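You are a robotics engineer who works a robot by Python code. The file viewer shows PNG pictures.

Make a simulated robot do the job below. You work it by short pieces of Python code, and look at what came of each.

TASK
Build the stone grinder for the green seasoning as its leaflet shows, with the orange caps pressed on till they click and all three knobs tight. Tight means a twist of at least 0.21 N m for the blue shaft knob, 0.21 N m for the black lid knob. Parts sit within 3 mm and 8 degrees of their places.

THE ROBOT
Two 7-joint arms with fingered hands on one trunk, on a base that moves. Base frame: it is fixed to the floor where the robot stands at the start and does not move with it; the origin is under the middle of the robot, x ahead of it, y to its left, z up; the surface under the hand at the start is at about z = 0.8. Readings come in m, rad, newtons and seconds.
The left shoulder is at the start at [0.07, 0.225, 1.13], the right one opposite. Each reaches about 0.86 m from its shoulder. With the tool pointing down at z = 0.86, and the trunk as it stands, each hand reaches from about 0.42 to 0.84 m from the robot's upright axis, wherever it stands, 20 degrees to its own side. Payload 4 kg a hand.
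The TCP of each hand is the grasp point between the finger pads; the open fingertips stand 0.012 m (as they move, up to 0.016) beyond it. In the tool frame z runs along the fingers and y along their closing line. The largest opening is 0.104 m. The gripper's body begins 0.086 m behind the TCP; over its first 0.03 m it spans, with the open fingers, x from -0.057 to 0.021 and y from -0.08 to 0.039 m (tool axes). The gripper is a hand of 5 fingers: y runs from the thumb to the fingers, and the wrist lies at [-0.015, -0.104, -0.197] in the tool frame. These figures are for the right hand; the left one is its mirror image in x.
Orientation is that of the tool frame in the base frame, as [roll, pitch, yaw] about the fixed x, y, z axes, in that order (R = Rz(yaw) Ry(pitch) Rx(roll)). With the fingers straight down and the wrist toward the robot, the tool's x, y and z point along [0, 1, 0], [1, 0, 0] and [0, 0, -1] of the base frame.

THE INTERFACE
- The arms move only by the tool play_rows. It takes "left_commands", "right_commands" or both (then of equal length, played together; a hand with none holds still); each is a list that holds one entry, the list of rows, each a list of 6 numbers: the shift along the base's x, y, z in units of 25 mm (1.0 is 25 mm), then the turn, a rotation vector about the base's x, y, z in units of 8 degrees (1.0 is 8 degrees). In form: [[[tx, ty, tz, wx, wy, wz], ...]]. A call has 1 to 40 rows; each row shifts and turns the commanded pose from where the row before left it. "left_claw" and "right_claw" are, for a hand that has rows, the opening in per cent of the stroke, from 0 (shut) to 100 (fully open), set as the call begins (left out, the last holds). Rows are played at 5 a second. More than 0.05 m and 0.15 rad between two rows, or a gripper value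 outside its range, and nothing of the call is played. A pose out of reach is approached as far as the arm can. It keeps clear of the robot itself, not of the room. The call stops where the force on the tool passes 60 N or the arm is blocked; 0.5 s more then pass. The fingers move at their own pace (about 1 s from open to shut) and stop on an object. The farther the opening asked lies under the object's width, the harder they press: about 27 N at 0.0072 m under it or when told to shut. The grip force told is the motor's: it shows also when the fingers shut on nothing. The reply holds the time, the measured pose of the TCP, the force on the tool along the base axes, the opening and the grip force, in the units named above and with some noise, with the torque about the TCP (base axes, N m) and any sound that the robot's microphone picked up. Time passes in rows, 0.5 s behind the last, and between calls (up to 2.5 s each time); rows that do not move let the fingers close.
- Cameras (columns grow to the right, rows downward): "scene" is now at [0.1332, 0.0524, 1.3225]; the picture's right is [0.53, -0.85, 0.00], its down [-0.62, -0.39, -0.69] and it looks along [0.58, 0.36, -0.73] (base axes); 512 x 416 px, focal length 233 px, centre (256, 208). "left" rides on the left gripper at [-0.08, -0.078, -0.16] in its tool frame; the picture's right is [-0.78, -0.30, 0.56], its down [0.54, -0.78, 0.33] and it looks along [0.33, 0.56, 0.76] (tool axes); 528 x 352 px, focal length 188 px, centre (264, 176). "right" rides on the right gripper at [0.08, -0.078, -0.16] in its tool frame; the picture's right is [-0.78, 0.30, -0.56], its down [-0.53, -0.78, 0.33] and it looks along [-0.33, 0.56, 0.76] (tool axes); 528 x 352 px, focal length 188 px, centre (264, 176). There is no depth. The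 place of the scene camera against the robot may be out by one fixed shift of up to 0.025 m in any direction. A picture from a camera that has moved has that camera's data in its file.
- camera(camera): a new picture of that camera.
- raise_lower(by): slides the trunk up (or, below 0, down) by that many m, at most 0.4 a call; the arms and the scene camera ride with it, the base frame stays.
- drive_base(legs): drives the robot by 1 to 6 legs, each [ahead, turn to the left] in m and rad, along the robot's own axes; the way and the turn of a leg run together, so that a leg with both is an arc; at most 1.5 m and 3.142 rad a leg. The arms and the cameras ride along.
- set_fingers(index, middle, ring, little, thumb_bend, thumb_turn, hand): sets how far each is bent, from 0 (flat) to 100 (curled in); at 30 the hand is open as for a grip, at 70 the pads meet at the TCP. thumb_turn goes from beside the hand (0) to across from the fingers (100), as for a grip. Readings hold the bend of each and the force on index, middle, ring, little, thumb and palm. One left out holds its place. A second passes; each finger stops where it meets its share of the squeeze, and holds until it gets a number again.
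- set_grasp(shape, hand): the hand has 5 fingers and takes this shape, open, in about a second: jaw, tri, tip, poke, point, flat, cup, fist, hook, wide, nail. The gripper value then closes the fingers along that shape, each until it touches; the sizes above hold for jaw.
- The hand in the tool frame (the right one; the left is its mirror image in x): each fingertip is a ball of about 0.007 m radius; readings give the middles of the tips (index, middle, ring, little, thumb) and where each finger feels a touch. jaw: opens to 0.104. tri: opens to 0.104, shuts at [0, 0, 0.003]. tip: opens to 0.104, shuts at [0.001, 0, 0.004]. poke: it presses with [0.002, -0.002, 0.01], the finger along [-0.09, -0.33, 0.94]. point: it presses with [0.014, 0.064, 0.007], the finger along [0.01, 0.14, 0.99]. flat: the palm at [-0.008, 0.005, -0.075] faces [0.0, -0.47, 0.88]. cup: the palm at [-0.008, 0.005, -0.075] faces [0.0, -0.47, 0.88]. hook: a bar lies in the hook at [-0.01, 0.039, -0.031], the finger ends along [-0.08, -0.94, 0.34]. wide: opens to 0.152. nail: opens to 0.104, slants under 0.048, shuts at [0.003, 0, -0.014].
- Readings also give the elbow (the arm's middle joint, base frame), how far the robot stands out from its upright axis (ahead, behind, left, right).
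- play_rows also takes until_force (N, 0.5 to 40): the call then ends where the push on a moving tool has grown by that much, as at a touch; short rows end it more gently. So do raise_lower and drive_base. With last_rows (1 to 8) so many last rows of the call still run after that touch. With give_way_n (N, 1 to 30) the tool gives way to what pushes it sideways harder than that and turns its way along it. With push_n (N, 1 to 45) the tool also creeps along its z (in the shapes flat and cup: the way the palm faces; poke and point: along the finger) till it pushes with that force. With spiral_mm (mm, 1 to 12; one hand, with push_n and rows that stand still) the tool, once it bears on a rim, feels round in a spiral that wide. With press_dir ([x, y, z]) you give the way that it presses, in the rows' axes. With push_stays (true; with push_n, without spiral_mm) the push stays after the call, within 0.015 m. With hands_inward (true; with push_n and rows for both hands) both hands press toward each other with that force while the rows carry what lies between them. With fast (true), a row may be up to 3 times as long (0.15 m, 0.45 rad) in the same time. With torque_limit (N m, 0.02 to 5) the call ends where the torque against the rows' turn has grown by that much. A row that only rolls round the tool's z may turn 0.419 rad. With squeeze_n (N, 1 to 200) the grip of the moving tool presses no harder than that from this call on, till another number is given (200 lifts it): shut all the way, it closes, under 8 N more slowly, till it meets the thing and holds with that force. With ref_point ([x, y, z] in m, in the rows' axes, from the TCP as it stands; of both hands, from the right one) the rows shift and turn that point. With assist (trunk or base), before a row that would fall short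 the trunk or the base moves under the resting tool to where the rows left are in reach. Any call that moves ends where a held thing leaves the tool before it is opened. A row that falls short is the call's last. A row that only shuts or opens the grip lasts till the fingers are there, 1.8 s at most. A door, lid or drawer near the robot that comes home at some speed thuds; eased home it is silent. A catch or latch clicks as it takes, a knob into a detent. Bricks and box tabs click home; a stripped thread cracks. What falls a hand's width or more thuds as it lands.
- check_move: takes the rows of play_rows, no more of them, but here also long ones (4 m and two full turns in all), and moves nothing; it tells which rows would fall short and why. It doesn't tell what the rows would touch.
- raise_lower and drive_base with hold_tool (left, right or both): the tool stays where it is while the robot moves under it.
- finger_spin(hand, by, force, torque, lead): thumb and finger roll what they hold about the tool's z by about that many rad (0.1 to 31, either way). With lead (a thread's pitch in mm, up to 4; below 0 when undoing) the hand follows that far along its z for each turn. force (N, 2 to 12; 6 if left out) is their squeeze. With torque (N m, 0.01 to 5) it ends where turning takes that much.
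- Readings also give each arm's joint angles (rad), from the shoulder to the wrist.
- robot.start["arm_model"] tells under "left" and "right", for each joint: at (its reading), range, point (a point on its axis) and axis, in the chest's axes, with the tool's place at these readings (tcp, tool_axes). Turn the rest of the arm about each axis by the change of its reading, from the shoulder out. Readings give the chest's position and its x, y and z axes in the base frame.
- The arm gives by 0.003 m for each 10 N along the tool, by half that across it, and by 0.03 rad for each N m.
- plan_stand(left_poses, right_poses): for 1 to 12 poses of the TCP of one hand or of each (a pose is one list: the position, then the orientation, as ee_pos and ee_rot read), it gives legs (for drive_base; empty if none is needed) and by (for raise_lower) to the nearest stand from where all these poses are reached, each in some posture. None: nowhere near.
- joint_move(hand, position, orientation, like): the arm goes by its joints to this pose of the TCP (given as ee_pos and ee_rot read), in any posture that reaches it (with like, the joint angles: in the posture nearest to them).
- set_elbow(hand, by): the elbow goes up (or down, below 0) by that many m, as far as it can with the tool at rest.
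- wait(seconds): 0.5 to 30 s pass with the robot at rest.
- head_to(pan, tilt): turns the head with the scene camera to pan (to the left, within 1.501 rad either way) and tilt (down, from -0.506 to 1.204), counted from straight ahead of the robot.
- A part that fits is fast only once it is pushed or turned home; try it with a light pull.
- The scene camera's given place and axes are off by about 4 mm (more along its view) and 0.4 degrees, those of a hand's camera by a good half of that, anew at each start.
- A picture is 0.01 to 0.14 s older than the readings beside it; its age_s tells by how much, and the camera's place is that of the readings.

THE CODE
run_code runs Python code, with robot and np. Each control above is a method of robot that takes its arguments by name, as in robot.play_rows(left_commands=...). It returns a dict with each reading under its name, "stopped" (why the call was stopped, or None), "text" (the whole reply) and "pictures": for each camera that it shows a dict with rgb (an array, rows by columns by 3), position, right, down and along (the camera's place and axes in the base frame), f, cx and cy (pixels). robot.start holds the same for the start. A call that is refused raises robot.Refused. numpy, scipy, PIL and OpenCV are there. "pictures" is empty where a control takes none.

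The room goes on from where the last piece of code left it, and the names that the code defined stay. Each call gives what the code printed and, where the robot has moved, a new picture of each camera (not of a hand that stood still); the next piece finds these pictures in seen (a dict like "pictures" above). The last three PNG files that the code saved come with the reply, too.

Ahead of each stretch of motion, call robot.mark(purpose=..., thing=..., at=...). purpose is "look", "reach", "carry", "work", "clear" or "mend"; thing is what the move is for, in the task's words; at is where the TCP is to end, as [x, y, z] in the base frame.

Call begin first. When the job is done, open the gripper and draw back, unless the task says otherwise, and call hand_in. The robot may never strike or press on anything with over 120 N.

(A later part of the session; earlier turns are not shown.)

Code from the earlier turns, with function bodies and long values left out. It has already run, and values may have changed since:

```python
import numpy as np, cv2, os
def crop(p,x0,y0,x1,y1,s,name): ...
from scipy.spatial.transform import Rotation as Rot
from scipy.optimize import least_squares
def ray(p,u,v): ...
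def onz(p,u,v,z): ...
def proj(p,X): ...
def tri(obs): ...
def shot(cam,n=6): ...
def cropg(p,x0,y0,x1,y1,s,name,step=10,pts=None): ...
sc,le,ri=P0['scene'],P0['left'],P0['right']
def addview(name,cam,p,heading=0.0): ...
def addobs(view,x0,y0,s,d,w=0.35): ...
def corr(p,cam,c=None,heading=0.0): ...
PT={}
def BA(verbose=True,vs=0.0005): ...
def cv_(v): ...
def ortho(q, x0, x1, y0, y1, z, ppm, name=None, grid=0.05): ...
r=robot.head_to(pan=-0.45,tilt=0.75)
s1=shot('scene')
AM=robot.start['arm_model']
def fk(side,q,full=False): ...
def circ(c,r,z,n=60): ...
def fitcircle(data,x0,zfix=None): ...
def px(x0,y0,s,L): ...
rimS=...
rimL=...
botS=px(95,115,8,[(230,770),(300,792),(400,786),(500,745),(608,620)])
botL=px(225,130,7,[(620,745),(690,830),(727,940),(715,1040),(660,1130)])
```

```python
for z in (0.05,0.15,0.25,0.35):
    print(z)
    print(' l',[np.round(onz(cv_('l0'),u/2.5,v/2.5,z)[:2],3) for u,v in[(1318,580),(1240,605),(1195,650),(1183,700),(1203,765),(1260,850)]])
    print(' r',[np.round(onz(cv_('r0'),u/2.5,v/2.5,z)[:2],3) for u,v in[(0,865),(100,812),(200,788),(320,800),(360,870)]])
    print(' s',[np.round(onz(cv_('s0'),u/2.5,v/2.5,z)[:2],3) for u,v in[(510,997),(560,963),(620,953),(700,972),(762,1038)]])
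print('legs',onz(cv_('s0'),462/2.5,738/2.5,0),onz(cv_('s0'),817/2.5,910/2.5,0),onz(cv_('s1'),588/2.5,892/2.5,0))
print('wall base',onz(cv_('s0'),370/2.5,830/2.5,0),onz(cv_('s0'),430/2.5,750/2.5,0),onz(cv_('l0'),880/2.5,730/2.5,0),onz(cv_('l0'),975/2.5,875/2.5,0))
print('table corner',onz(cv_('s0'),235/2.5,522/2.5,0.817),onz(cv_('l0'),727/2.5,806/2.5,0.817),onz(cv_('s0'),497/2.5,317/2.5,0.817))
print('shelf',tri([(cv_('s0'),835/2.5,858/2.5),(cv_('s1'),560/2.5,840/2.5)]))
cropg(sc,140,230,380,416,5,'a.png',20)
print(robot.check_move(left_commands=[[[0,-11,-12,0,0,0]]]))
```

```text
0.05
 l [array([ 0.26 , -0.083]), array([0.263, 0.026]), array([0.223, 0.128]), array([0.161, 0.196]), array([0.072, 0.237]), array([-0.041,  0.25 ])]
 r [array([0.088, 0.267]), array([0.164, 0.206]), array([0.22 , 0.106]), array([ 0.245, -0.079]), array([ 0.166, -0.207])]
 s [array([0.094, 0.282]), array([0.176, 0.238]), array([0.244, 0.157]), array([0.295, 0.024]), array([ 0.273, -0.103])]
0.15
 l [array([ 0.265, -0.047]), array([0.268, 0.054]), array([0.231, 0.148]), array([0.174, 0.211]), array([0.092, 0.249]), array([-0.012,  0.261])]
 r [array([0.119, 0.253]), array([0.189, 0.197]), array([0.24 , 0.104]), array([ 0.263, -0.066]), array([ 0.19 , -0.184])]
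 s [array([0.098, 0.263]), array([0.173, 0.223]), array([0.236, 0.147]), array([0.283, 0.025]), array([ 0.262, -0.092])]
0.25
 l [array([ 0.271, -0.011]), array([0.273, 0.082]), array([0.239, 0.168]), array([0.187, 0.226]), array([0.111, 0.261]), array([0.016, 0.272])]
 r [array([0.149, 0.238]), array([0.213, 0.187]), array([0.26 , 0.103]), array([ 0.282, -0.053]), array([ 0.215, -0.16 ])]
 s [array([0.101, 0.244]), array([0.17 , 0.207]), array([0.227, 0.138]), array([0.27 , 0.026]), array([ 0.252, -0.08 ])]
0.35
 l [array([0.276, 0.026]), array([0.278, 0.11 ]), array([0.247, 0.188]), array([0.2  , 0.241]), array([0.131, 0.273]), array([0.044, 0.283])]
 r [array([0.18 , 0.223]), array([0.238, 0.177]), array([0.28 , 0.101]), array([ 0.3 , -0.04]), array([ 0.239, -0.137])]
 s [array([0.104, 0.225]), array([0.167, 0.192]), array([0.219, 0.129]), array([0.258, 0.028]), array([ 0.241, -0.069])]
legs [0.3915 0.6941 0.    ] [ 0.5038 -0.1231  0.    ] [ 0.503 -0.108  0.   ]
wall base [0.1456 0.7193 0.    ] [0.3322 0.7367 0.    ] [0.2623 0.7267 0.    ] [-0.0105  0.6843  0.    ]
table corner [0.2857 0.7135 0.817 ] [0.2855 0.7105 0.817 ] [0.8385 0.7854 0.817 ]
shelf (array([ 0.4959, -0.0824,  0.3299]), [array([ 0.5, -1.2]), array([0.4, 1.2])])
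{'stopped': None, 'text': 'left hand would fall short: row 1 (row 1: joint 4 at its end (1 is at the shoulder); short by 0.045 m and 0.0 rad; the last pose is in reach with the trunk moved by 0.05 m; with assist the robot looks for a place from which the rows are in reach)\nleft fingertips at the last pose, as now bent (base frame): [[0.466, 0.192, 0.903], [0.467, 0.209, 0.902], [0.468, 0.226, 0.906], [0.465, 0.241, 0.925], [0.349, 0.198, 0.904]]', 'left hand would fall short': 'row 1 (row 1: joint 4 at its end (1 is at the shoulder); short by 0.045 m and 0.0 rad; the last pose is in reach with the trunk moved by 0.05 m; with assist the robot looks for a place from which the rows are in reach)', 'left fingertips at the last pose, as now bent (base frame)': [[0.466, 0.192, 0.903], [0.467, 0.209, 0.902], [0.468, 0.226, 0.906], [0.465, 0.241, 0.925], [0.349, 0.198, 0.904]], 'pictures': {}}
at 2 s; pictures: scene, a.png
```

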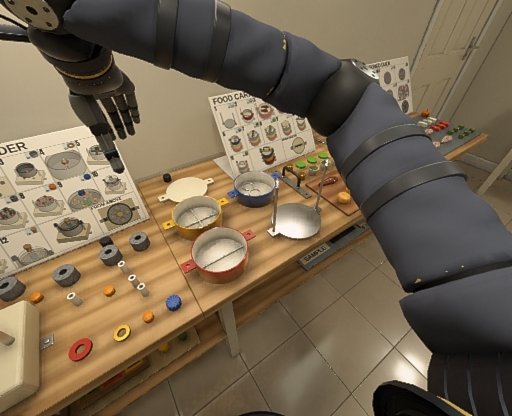

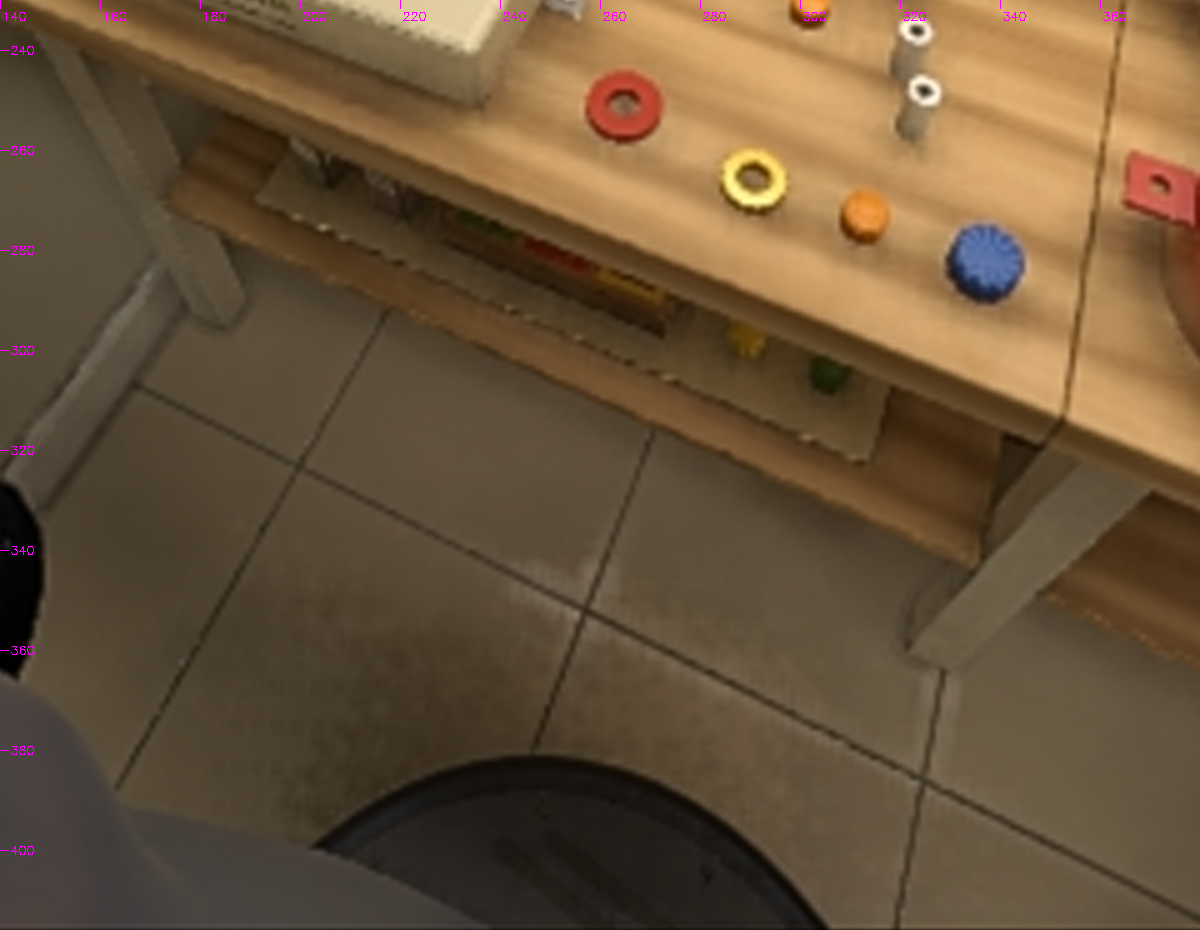

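```python
def Rtool(psi,tilt=0,roll=0):
    # psi: heading of tool y (deg); tilt>0: fingers point forward (toward +y tool); roll: about tool y
    R0=np.array([[0,1,0],[1,0,0],[0,0,-1.]]).T
    return Rot.from_euler('z',psi,degrees=True).as_matrix()@R0@Rot.from_euler('x',-tilt,degrees=True).as_matrix()@Rot.from_euler('y',roll,degrees=True).as_matrix()
print(Rtool(0,20)[:,2],Rtool(0,0,20)[:,2])
RNG=np.array(AM['left']['range'])
def ik_all(side,p,R,n=72):
    # p,R in the chest frame; analytic over the swivel. returns list of (q,elbow)
    sg=1 if side=='left' else -1
    p0,R0,pts0,ax0=fk(side,np.zeros(7),True)
    S_=pts0[1]; W0=pts0[5]; E0=pts0[3]
    W=p+R@(R0.T@(W0-p0)); d=np.linalg.norm(W-S_)
    qs=np.linspace(0.13,2.7,400); Wq=E0+Rot.from_rotvec(np.outer(qs,ax0[3])).apply(W0-E0); ds=np.linalg.norm(Wq-S_,axis=1)
    if d>ds.max() or d<ds.min(): return []
    q4=np.interp(d,ds[::-1],qs[::-1]); R4=Rot.from_rotvec(q4*ax0[3]).as_matrix()
    w=E0+R4@(W0-E0)-S_; w/=np.linalg.norm(w); u=(W-S_)/d
    c=np.cross(w,u); Ra=Rot.from_rotvec(c/np.linalg.norm(c)*np.arccos(np.clip(w@u,-1,1))).as_matrix()
    out=[]
    for sw in np.linspace(-np.pi,np.pi,n,endpoint=False):
        Rs=Rot.from_rotvec(u*sw).as_matrix()@Ra
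        e=Rot.from_matrix(Rs).as_euler('YXZ')
        Rw=(Rs@R4).T@R@R0.T
        f=Rot.from_matrix(Rw).as_euler('ZYZ')
        wrap=lambda a:(a+np.pi)%(2*np.pi)-np.pi
        for ee in(e,np.array([e[0]+np.pi,np.pi-e[1],e[2]+np.pi])):
            for ff in(f,np.array([f[0]+np.pi,-f[1],f[2]+np.pi])):
                q=wrap(np.array([-ee[0],sg*ee[1],sg*ee[2],q4,sg*ff[0],-ff[1],sg*ff[2]]))
                m=np.minimum(q-RNG[:,0],RNG[:,1]-q).min()
                if m>0: out.append((q,S_+Rs@(E0-S_),m))
    return out
def to_chest(p,R,stand,zc):
    Rz=Rot.from_euler('z',stand[2],degrees=True).as_matrix()
    return Rz.T@(np.array(p)-[stand[0],stand[1],zc]),Rz.T@R,Rz
def wall_clear(P_):  # distance to the left wall
    n=np.array([np.sin(np.radians(8.3)),-np.cos(np.radians(8.3))]); return (np.array(P_)[...,:2]-[0.2855,0.72])@n
import warnings; warnings.filterwarnings('ignore')
sol=ik_all('left',np.array(AM['left']['tcp']),np.array(AM['left']['tool_axes']).T)
b=min(sol,key=lambda s:np.abs(s[0]-AM['left']['at']).max()); print(b)
sol=ik_all('right',np.array(AM['right']['tcp']),np.array(AM['right']['tool_axes']).T)
b=min(sol,key=lambda s:np.abs(s[0]-AM['right']['at']).max()); print(b)
def best(side,p,R,stand,zc,branch=True):
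    pc,Rc,Rz=to_chest(p,R,stand,zc); r=[]
    for q,E,m in ik_all(side,pc,Rc,36):
        Ew=Rz@E+[stand[0],stand[1],zc]
        if wall_clear(Ew)<0.09 or Ew[2]<1.0: continue
        if (E[1]*(1 if side=='left' else -1))<0.15 and E[0]<0.25: continue
        if branch and np.sign(q[5])!=(-1 if side=='left' else 1): continue
        r.append((m,q,Ew))
    return max(r,key=lambda a:a[0]) if r else None
for stand in [(0.0,0,0),(0.08,0,0),(0.10,0.10,10),(0.08,0.03,25)]:
  for zc in (1.13,1.25,1.37):
    for side in('left','right'):
        s=''
        for psi in range(-100,121,20):
            b=best(side,[0.454,0.386,0.94],Rtool(psi),stand,zc)
            s+=' %4s'%('-' if b is None else '%.2f'%b[0])
        print(stand,zc,side[0],s)
print(list(range(-100,121,20)))
```

```text
[ 0.342   0.     -0.9397] [ 0.      0.342  -0.9397]
(array([ 0.2298,  1.768 ,  0.4966,  1.7317,  1.7616, -1.6132,  0.2516]), array([0.07  , 0.5465, 0.0763]), np.float64(0.39391740978524337))
(array([ 1.823 ,  0.2626, -1.2407,  1.5846, -1.9563,  1.783 , -1.9244]), array([ 0.3816, -0.2926,  0.087 ]), np.float64(0.22416941087421804))
(0.0, 0, 0) 1.13 l  0.50 0.61 0.72 0.57 0.44 0.33 0.27 0.26 0.32 0.33 0.28 0.18
(0.0, 0, 0) 1.13 r     -    -    -    -    -    -    -    -    -    -    -    -
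(0.0, 0, 0) 1.25 l  0.67 0.79 0.78 0.64 0.50 0.40 0.34 0.34 0.39 0.33 0.29 0.10
(0.0, 0, 0) 1.25 r     -    -    -    -    -    -    -    -    -    -    -    -
(0.0, 0, 0) 1.37 l  0.71 0.87 0.99 0.84 0.71 0.61 0.56 0.55 0.60 0.48 0.30 0.17
(0.0, 0, 0) 1.37 r     -    -    -    -    -    -    -    -    -    -    -    -
(0.08, 0, 0) 1.13 l  0.54 0.60 0.48 0.34 0.21 0.10 0.03 0.01 0.05 0.14 0.26 0.08
(0.08, 0, 0) 1.13 r     -    -    -    -    -    -    -    -    -    -    -    -
(0.08, 0, 0) 1.25 l  0.73 0.66 0.54 0.41 0.29 0.18 0.11 0.09 0.13 0.22 0.19    -
(0.08, 0, 0) 1.25 r     -    -    -    -    -    -    -    -    -    -    -    -
(0.08, 0, 0) 1.37 l  0.79 0.87 0.75 0.62 0.51 0.41 0.35 0.34 0.37 0.38 0.23 0.08
(0.08, 0, 0) 1.37 r     -    -    -    -    -    -    -    -    -    -    -    -
(0.1, 0.1, 10) 1.13 l  0.19 0.22 0.08 0.17 0.06    -    -    - 0.08 0.20 0.06    -
(0.1, 0.1, 10) 1.13 r     -    -    -    -    - 0.00 0.11 0.22 0.31 0.36 0.20 0.32
(0.1, 0.1, 10) 1.25 l  0.48 0.49 0.37 0.24 0.14 0.07 0.05 0.08 0.16 0.14    - 0.03
(0.1, 0.1, 10) 1.25 r     -    -    -    -    - 0.02 0.13 0.24 0.32 0.36 0.18 0.31
(0.1, 0.1, 10) 1.37 l  0.77 0.70 0.58 0.47 0.38 0.32 0.30 0.33 0.36 0.26 0.06 0.05
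(0.1, 0.1, 10) 1.37 r     -    -    -    -    - 0.02 0.11 0.19 0.27 0.34 0.28 0.26
(0.08, 0.03, 25) 1.13 l  0.52 0.68 0.71 0.56 0.43 0.33 0.29 0.30 0.37 0.40 0.32 0.17
(0.08, 0.03, 25) 1.13 r     -    -    -    - 0.01 0.12 0.24 0.35 0.44 0.50 0.27 0.43
(0.08, 0.03, 25) 1.25 l  0.65 0.82 0.77 0.62 0.49 0.40 0.36 0.37 0.44 0.37 0.26 0.07
(0.08, 0.03, 25) 1.25 r     -    -    -    -    - 0.12 0.24 0.34 0.43 0.48 0.22 0.44
(0.08, 0.03, 25) 1.37 l  0.75 0.89 0.97 0.82 0.70 0.61 0.57 0.59 0.53 0.46 0.27 0.12
(0.08, 0.03, 25) 1.37 r     -    -    -    -    - 0.08 0.18 0.28 0.34 0.43 0.29 0.38
[-100, -80, -60, -40, -20, 0, 20, 40, 60, 80, 100, 120]
at 2 s; pictures: none, as the robot has not moved
```

```python
LAST={}
def st(r,side='left',more=False):
    LAST.update(r)
    g=lambda k:r.get(side+'_'+k)
    print('t',r.get('t'),'stop',r.get('stopped'),'pos',g('ee_pos'),'rot',g('ee_rot'),'F',g('force'),'T',g('ft_torque'),'w',g('grip_width'),'gf',g('gripper_force'),'ff',g('finger forces'))
    known=('left_','right_','t','stopped','text','pictures','trunk travel','robot x','stands out','chest','head pan')
    std=['ee_pos','ee_rot','force','ft_torque','grip_width','gripper_force','shape','bend','finger forces','fingertips','joint angles','elbow']
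    base={s+'_'+k for s in('left','right') for k in std}|{'t','stopped','text','pictures','trunk travel left (down, up)','robot x, y, heading','stands out','chest position','chest axes','head pan, tilt'}
    for k in r:
        if k not in base: print('   ',k,':',r[k])
    if more: print('   q',g('joint angles'),'elbow',g('elbow'),'chest',r.get('chest position'),'\n   bend',g('bend'),'tips',g('fingertips'))
    return r
def pose(side='left'):
    return np.array(LAST[side+'_ee_pos']),Rot.from_euler('xyz',LAST[side+'_ee_rot']).as_matrix()
robot.mark(purpose="reach",thing="red washer",at=[0.426,0.197,0.83])
r=robot.head_to(pan=0.7,tilt=0.9)
r=st(robot.raise_lower(by=0.14,hold_tool='left'),more=True)
r=st(robot.set_grasp(shape='nail',hand='left'),more=True)
print(r['text'])
```

```text
t 6.2 stop None pos [0.4084, 0.4742, 1.2038] rot [3.14, -0.001, 1.571] F [-0.1, 0.7, 0.0] T [0.02, 0.0, 0.01] w 0.1035 gf 0.1 ff [0.1, 0.0, 0.0, 0.1, 0.0, 0.1]
   q [0.194, 1.201, 0.6, 2.014, 1.316, -1.815, 0.223] elbow [0.1093, 0.541, 1.1676] chest [0.0013, -0.0004, 1.2705] 
   bend [30.0, 30.0, 30.0, 30.0, 30.0, 97.0] tips [[-0.0064, 0.0584, 0.0032], [0.0108, 0.0589, 0.0038], [0.0274, 0.0595, -0.0002], [0.0432, 0.0571, -0.019], [0.0004, -0.0591, 0.002]]
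t 7.1 stop None pos [0.4083, 0.4743, 1.2042] rot [3.14, -0.001, 1.571] F [0.2, -0.3, 0.0] T [-0.02, 0.0, 0.0] w 0.1034 gf 0.1 ff [0.0, 0.0, 0.1, 0.1, 0.0, 0.1]
   q [0.194, 1.203, 0.6, 2.012, 1.316, -1.815, 0.223] elbow [0.1059, 0.5362, 1.17] chest [0.0011, -0.0003, 1.2705] 
   bend [31.0, 92.0, 92.0, 92.0, 30.0, 97.0] tips [[0.0003, 0.0583, 0.0029], [0.0097, -0.0035, -0.0457], [0.0261, -0.0073, -0.0499], [0.0374, -0.0091, -0.0563], [0.0004, -0.0591, 0.002]]
t: 7.1
left_ee_pos: [0.4083, 0.4743, 1.2042]
left_ee_rot: [3.14, -0.001, 1.571]
left_force: [0.2, -0.3, 0.0]
left_ft_torque: [-0.02, 0.0, 0.0]
left_grip_width: 0.1034
left_gripper_force: 0.1
left_shape: nail
left_bend: [31.0, 92.0, 92.0, 92.0, 30.0, 97.0]
left_finger forces: [0.0, 0.0, 0.1, 0.1, 0.0, 0.1]
left_fingertips: [[0.0003, 0.0583, 0.0029], [0.0097, -0.0035, -0.0457], [0.0261, -0.0073, -0.0499], [0.0374, -0.0091, -0.0563], [0.0004, -0.0591, 0.002]]
left_joint angles: [0.194, 1.203, 0.6, 2.012, 1.316, -1.815, 0.223]
left_elbow: [0.1059, 0.5362, 1.17]
right_ee_pos: [0.5489, 0.0022, 1.2791]
right_ee_rot: [-3.141, 0.0, 1.57]
right_force: [0.2, 0.2, -0.1]
right_ft_torque: [-0.01, -0.01, 0.03]
right_grip_width: 0.1039
right_gripper_force: 0.0
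right_shape: jaw
right_bend: [30.0, 30.0, 30.0, 30.0, 30.0, 97.0]
right_finger forces: [0.0, 0.1, 0.0, 0.0, 0.0, 0.0]
right_fingertips: [[0.0058, 0.0581, 0.0038], [-0.0115, 0.0589, 0.0039], [-0.0278, 0.0597, -0.0006], [-0.0433, 0.0566, -0.0191], [-0.0002, -0.0593, 0.0024]]
right_joint angles: [1.836, 0.267, -1.26, 1.585, -1.941, 1.768, -1.918]
right_elbow: [0.3799, -0.2932, 1.3612]
trunk travel left (down, up): [-0.765, 0.175]
robot x, y, heading: [-0.0047, -0.0027, -0.004]
stands out: [0.626, 0.27, 0.605, 0.363]
chest position: [0.0011, -0.0003, 1.2705]
chest axes: [[1.0, 0.0, -0.0001], [0.0, 1.0, -0.0002], [0.0001, 0.0002, 1.0]]
head pan, tilt: [0.698, 0.901]
at 7 s; pictures: scene, right
```

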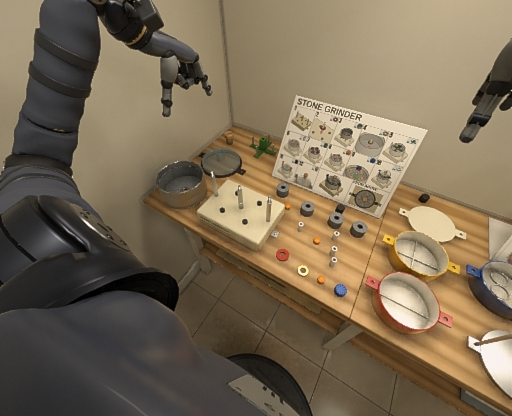

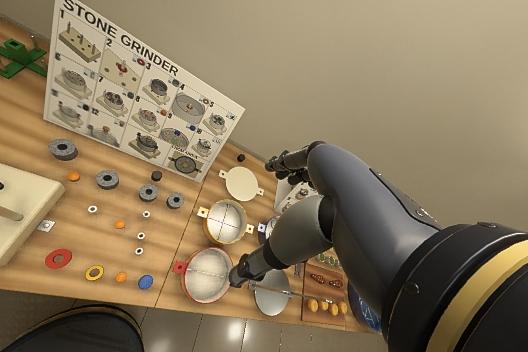

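```python
s2=shot('scene'); addview('s2','scene',s2); l1=shot('left'); addview('l1','left',l1); r1=shot('right'); addview('r1','right',r1)
p,R=pose()
tips=np.array(LAST['left_fingertips'])@R.T+p
grid=np.array([[0,y,z] for y in np.arange(-0.08,0.081,0.02) for z in np.arange(-0.12,0.021,0.02)])@R.T+p
cropg(s2,120,10,230,130,9,'a.png',pts=proj(cv_('s2'),np.vstack([tips,grid])))
cropg(l1,200,110,360,310,6,'b.png',pts=proj(cv_('l1'),tips))
cropg(s2,140,115,290,255,8,'c.png')
```

```text
at 7 s; pictures: a.png, b.png, c.png
```

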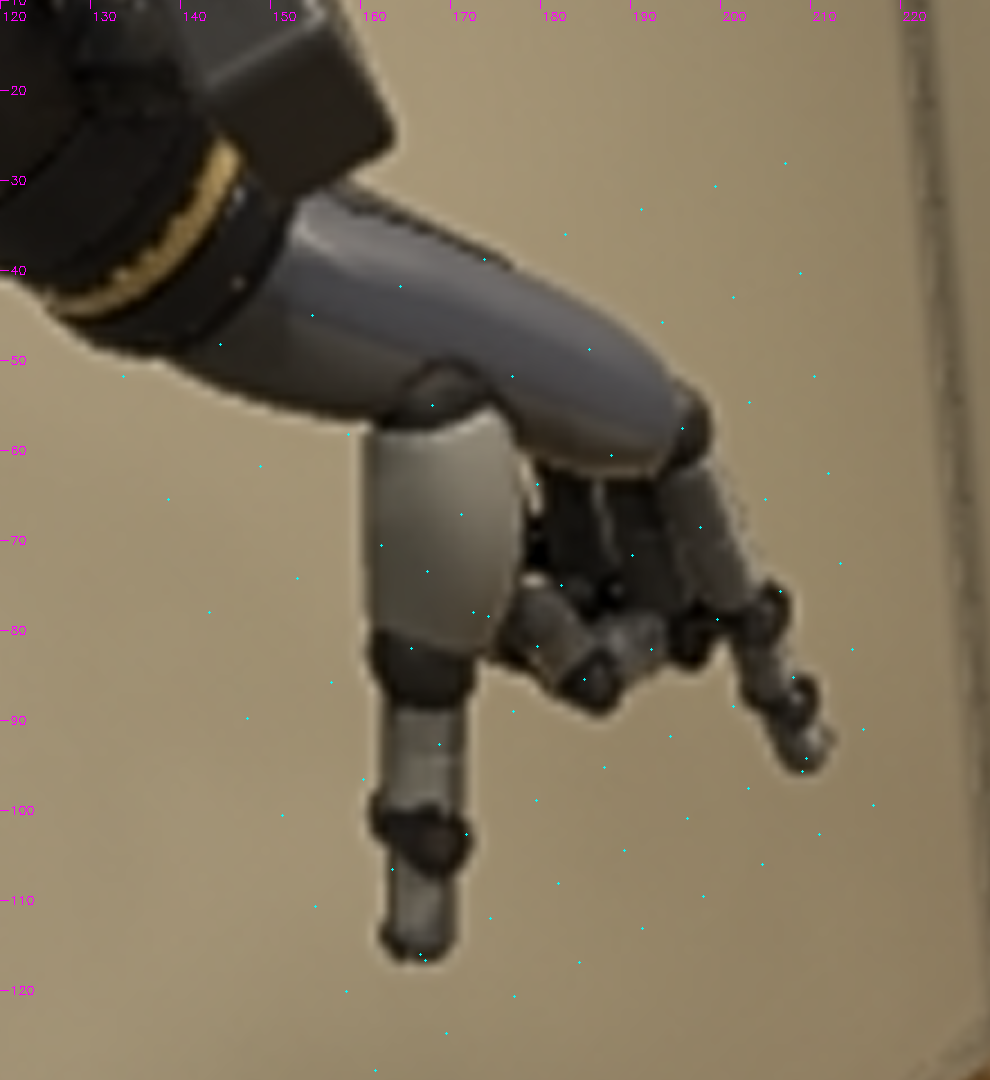

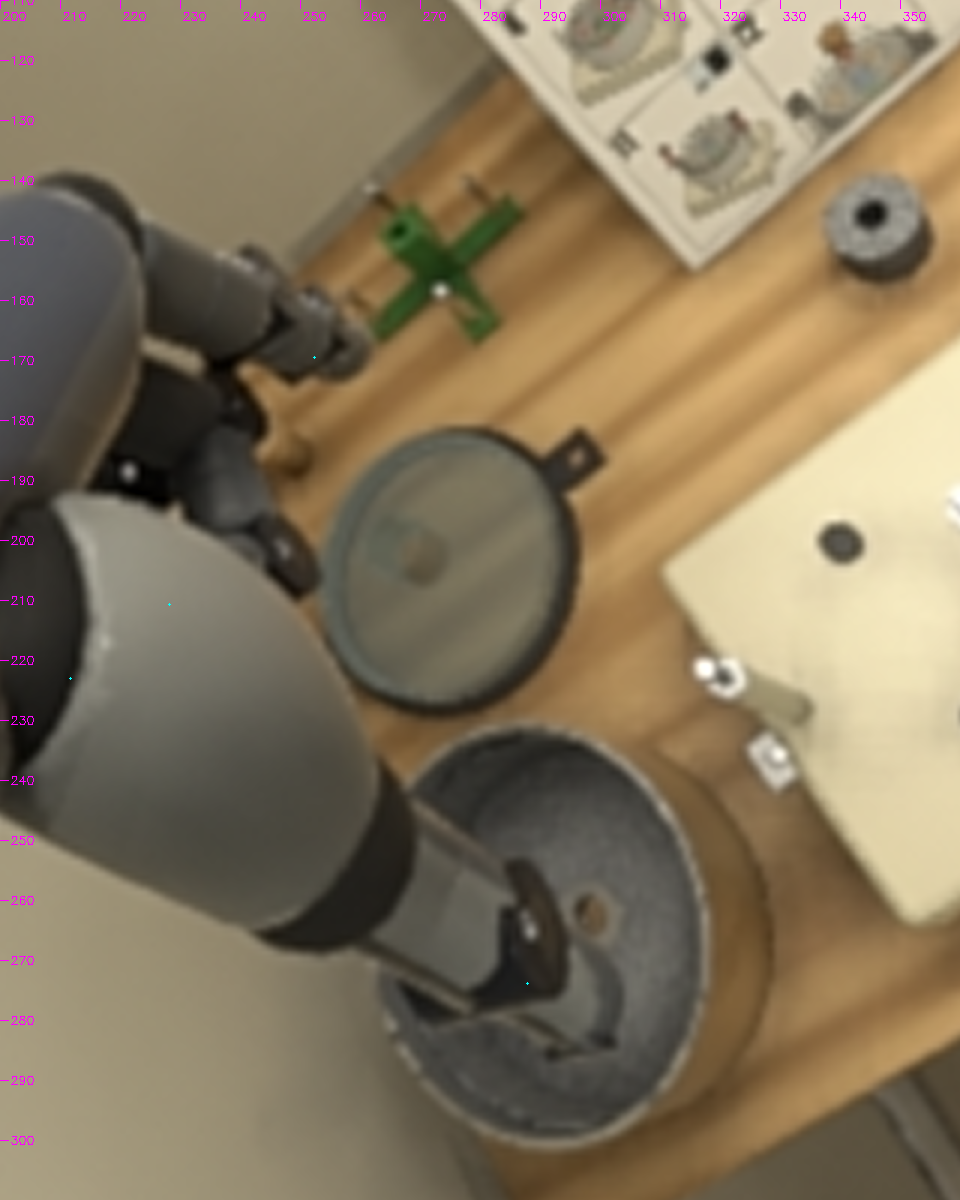

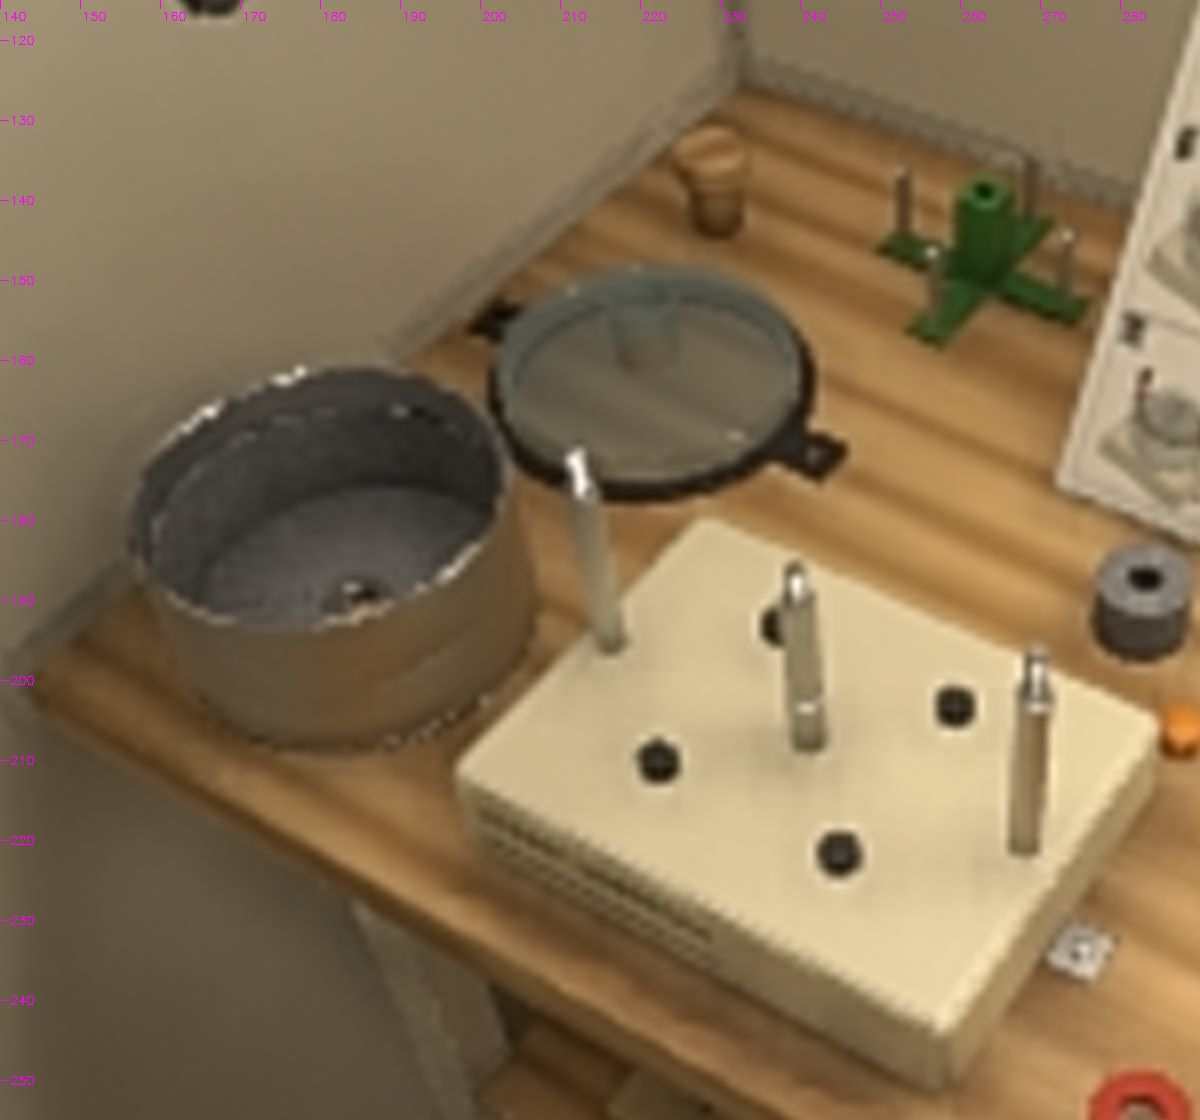

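```python
from scipy.spatial.transform import Slerp
def make_rows(p0,R0,wps,v=0.16,w=0.55,blend=0.03,n=None,ease=True):
    Ps=[np.array(p0,float)]+[np.array(a[0],float) for a in wps]; Rs=[R0]
    for a in wps: Rs.append(Rs[-1] if a[1] is None else a[1])
    cost=[max(np.linalg.norm(Ps[i+1]-Ps[i])/v,Rot.from_matrix(Rs[i+1]@Rs[i].T).magnitude()/w,1e-4) for i in range(len(wps))]
    T=np.concatenate([[0],np.cumsum(cost)]); Ps=np.array(Ps); sl=Slerp(T,Rot.from_matrix(np.array(Rs)))
    def lin(t): return np.array([np.interp(t,T,Ps[:,k]) for k in range(3)])
    def at(t):
        for i in range(1,len(T)-1):
            b=min(blend/v,cost[i-1]/2,cost[i]/2)
            if abs(t-T[i])<b:
                u=(t-T[i]+b)/(2*b); return (1-u)**2*lin(T[i]-b)+2*u*(1-u)*Ps[i]+u*u*lin(T[i]+b)
        return lin(t)
    if n is None: n=max(1,int(np.ceil(T[-1]/0.2))+(2 if ease and T[-1]>0.25 else 0))
    wt=np.ones(n)
    if ease and n>=4:
        wt[0]=wt[-1]=0.3; wt[1]=wt[-2]=0.75
    ts=np.clip(np.concatenate([[0],np.cumsum(wt)])/wt.sum()*T[-1],0,T[-1])
    PP=np.array([at(t) for t in ts]); RR=sl(ts)
    rows=[list(np.concatenate([(PP[i+1]-PP[i])/0.025,(RR[i+1]*RR[i].inv()).as_rotvec()/np.radians(8)]).astype(float)) for i in range(n)]
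    return [[float(x) for x in r] for r in rows]
def pct(w,full=0.104): return float(np.clip(w/full*100,0,100))
def chk(wps,side='left',**k):
    p0,R0=pose(side); rows=make_rows(p0,R0,wps,**k)
    r=robot.check_move(**{side+'_commands':[rows]}); print(len(rows),'rows;',r['text'].split('\n')[0][:400]); return rows
def mv(wps,side='left',claw=None,v=0.16,w=0.55,blend=0.03,n=None,hold=0,more=False,ease=True,**kw):
    p0,R0=pose(side); rows=make_rows(p0,R0,wps,v,w,blend,n,ease)+[[0.]*6]*hold
    a={side+'_commands':[rows]}
    if claw is not None: a[side+'_claw']=claw
    r=st(robot.play_rows(**a,**kw),side,more)
    p1,R1=pose(side); Rt=[x[1] for x in wps if x[1] is not None]; Rt=Rt[-1] if Rt else R0
    print('   err mm',np.round((p1-np.array(wps[-1][0]))*1000,1),'deg',np.round(np.degrees(Rot.from_matrix(R1@Rt.T).as_rotvec()),2))
    return r
def still(n=3,side='left',claw=None,more=False,**kw):
    a={side+'_commands':[[[0.]*6]*n]}
    if claw is not None: a[side+'_claw']=claw
    return st(robot.play_rows(**a,**kw),side,more)
for psi in (0,20,35,50):
  for roll in (0,15):
    b=best('left',[0.426,0.197,0.828],Rtool(psi,0,roll),(0,0,0),1.27); b2=best('left',[0.426,0.197,0.92],Rtool(psi,0,roll),(0,0,0),1.27); b3=best('left',[0.454,0.386,1.0],Rtool(psi,0,roll),(0,0,0),1.27)
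    print(psi,roll,[None if x is None else round(x[0],2) for x in(b,b2,b3)])
chk([([0.426,0.26,1.05],Rtool(10,0,10)),([0.426,0.197,0.91],Rtool(15,0,15))])
```

```text
0 0 [np.float64(0.41), np.float64(0.2), np.float64(0.36)]
0 15 [np.float64(0.43), np.float64(0.23), np.float64(0.27)]
20 0 [np.float64(0.42), np.float64(0.22), np.float64(0.3)]
20 15 [np.float64(0.39), np.float64(0.32), np.float64(0.29)]
35 0 [np.float64(0.46), np.float64(0.26), np.float64(0.29)]
35 15 [np.float64(0.38), np.float64(0.31), np.float64(0.35)]
50 0 [np.float64(0.37), np.float64(0.33), np.float64(0.32)]
50 15 [np.float64(0.34), np.float64(0.3), np.float64(0.33)]
16 rows; every row is in reach
at 7 s; pictures: scene
```

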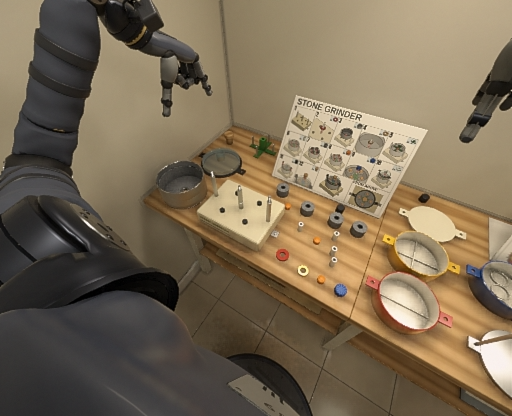

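```python
r=st(robot.set_grasp(shape='tri',hand='left'),more=True)
r=mv([([0.426,0.25,1.06],Rtool(5)),([0.426,0.197,0.89],Rtool(8))],claw=pct(0.056),v=0.2,more=True)
l2=shot('left'); addview('l2','left',l2); s3=shot('scene'); addview('s3','scene',s3)
p,R=pose(); tips=np.array(LAST['left_fingertips'])@R.T+p
cropg(l2,0,0,528,352,2.5,'a.png',50,pts=proj(cv_('l2'),np.vstack([tips]+list(PT.values()))))
cropg(s3,200,150,350,300,7,'b.png',pts=proj(cv_('s3'),tips))
```

```text
t 8.0 stop None pos [0.4084, 0.4743, 1.2042] rot [3.14, -0.001, 1.571] F [0.5, -0.5, -1.0] T [0.01, -0.01, 0.0] w 0.0989 gf 0.0 ff [0.1, 0.1, 0.0, 0.0, 0.1, 0.0]
   q [0.194, 1.203, 0.6, 2.012, 1.316, -1.815, 0.223] elbow [0.1059, 0.5362, 1.17] chest [0.0012, -0.0004, 1.2705] 
   bend [31.0, 34.0, 95.0, 96.0, 30.0, 97.0] tips [[-0.009, 0.059, 0.0031], [0.0085, 0.0538, 0.0045], [0.0251, -0.0071, -0.0555], [0.0366, -0.0081, -0.0605], [0.0004, -0.0591, 0.002]]
t 11.3 stop None pos [0.4248, 0.1952, 0.8914] rot [-3.134, 0.001, 1.708] F [0.0, 0.0, -0.2] T [-0.01, -0.01, 0.03] w 0.0557 gf 0.0 ff [0.0, 0.1, 0.1, 0.0, 0.1, 0.0]
    left joints allow a turn about the tool's z of : [4.363, -0.698]
   q [0.241, 0.77, -0.742, 2.26, 0.171, -1.504, 1.086] elbow [0.1441, 0.4469, 1.0341] chest [0.0011, -0.0005, 1.2701] 
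   bend [48.0, 49.0, 95.0, 96.0, 49.0, 100.0] tips [[-0.0077, 0.0346, 0.0038], [0.0086, 0.0345, 0.0034], [0.0248, -0.0065, -0.0556], [0.0366, -0.0081, -0.0605], [0.0004, -0.0361, 0.0028]]
   err mm [-1.2 -1.8  1.4] deg [-0.12  0.42 -0.14]
at 11 s; pictures: scene, left, a.png, b.png
```

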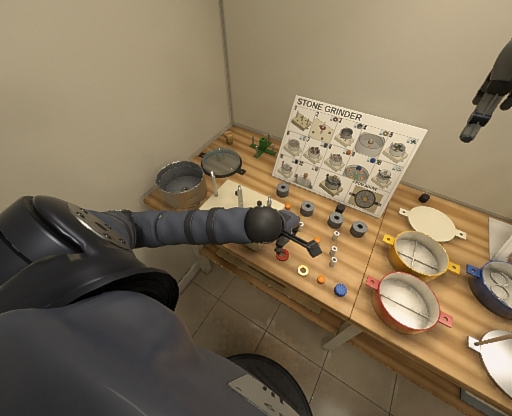

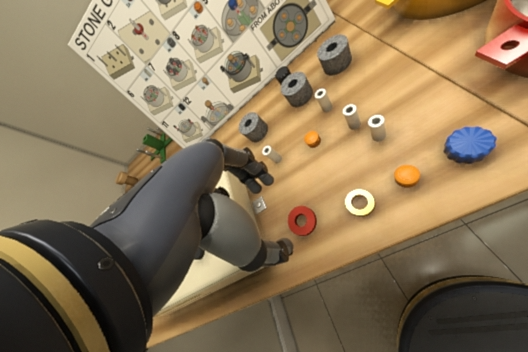

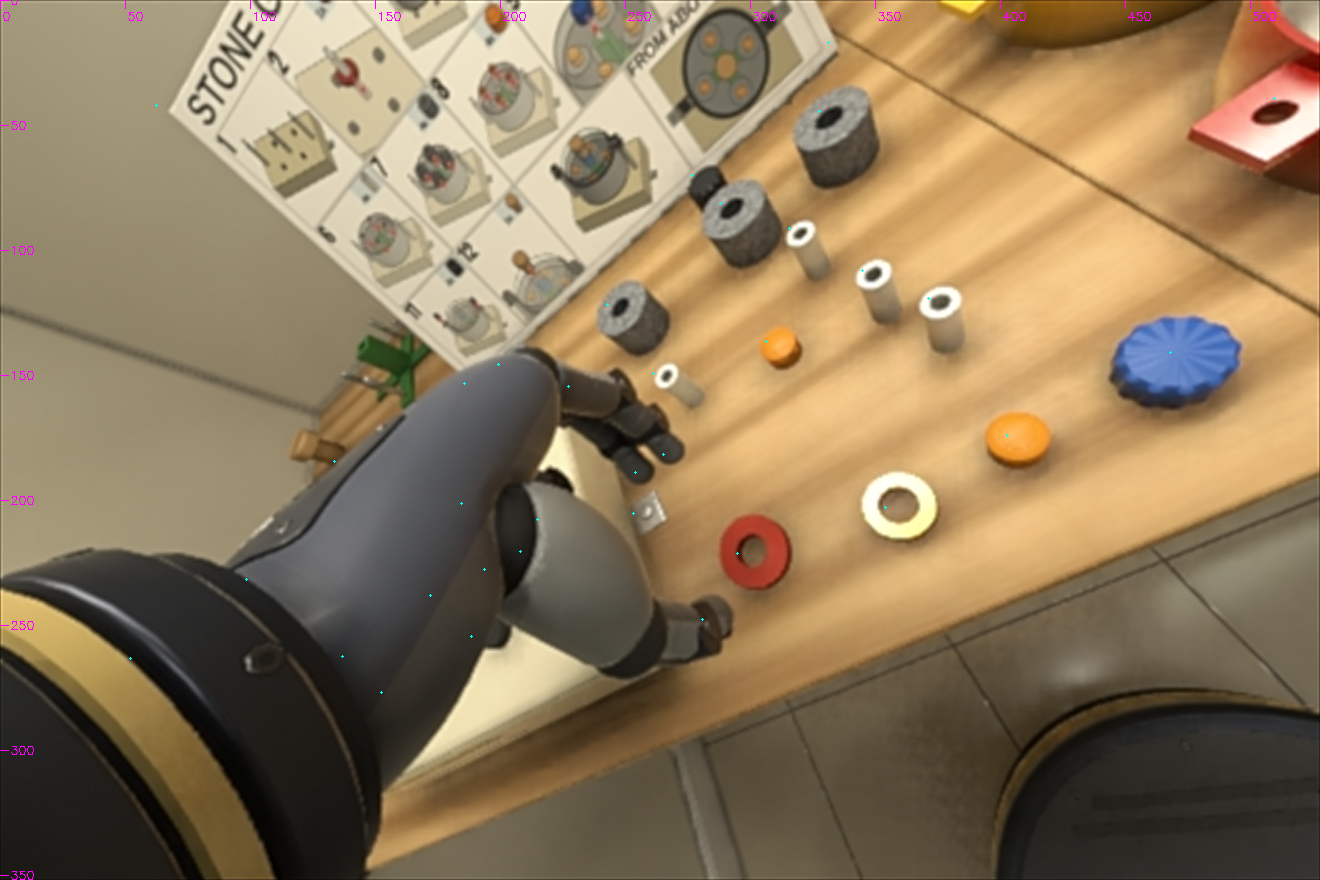

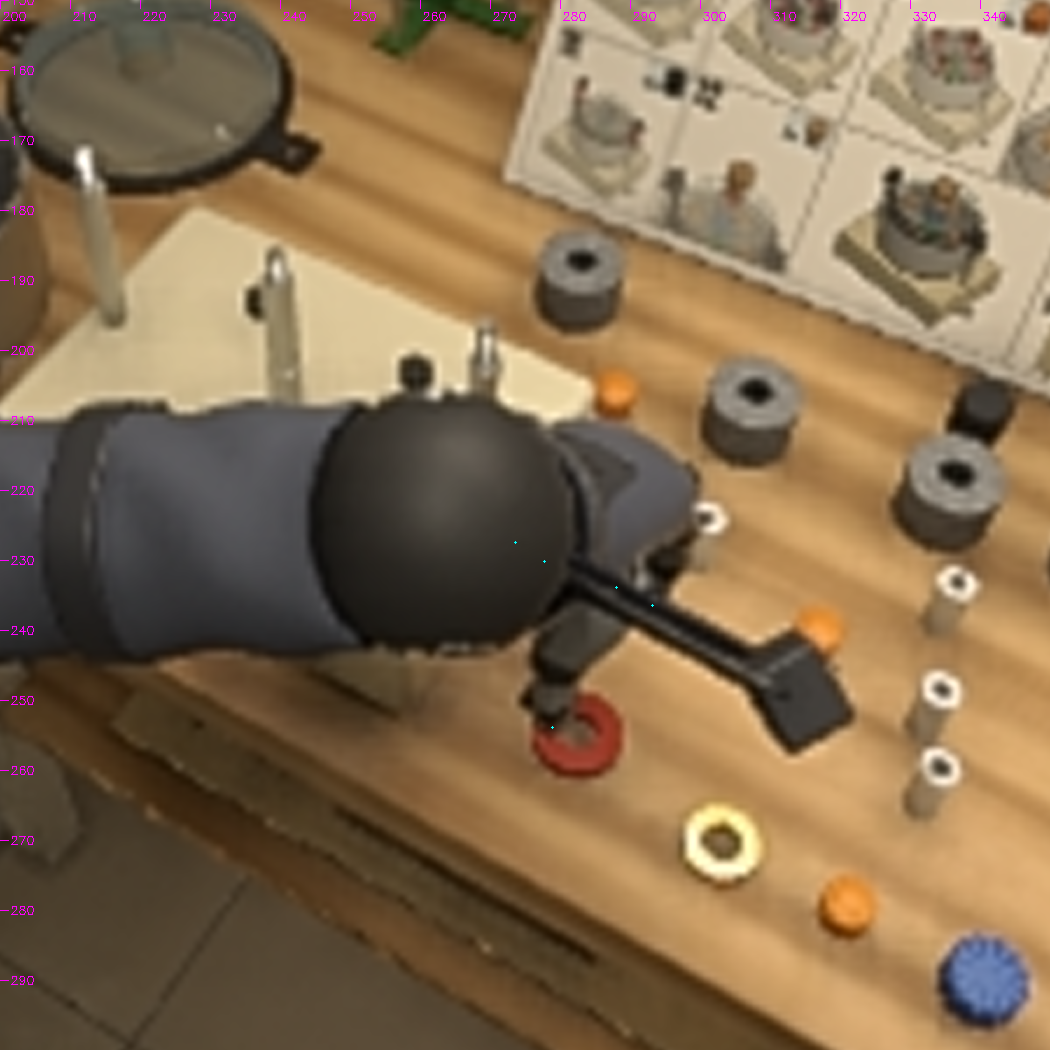

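```python
for nm,pp in(('l1',l1),('l2',l2)):
    print(nm,pp['position'],pp['right'],pp['down'],pp['along'],pp['f'],pp['cx'],pp['cy'],pp['age_s'])
p,R=pose(); print(R.T@(l2['position']-p),R.T@l2['right'],R.T@l2['down'],R.T@l2['along'])
print(LAST['pictures']['left']['position'] if 'left' in LAST['pictures'] else None)
cropg(l2,230,25,400,175,7,'a.png')
cropg(l2,240,110,510,260,5,'b.png')
cropg(r1,0,130,200,300,6,'c.png',pts=proj(cv_('r1'),np.array(list(PT.values()))))
```

```text
l1 [0.3291 0.3914 1.3644] [-0.297  -0.7764 -0.556 ] [-0.7757  0.5357 -0.3337] [ 0.5569  0.3322 -0.7613] 187.6 264.0 176.0 0.032
l2 [0.3601 0.1044 1.0512] [-0.1888 -0.8104 -0.5546] [-0.8452  0.4216 -0.3284] [ 0.5     0.4067 -0.7646] 187.6 264.0 176.0 0.045
[-0.0813 -0.0777 -0.1591] [-0.7764 -0.2936  0.5576] [ 0.5336 -0.7771  0.3338] [0.3353 0.5567 0.7601]
None
at 11 s; pictures: a.png, b.png, c.png
```

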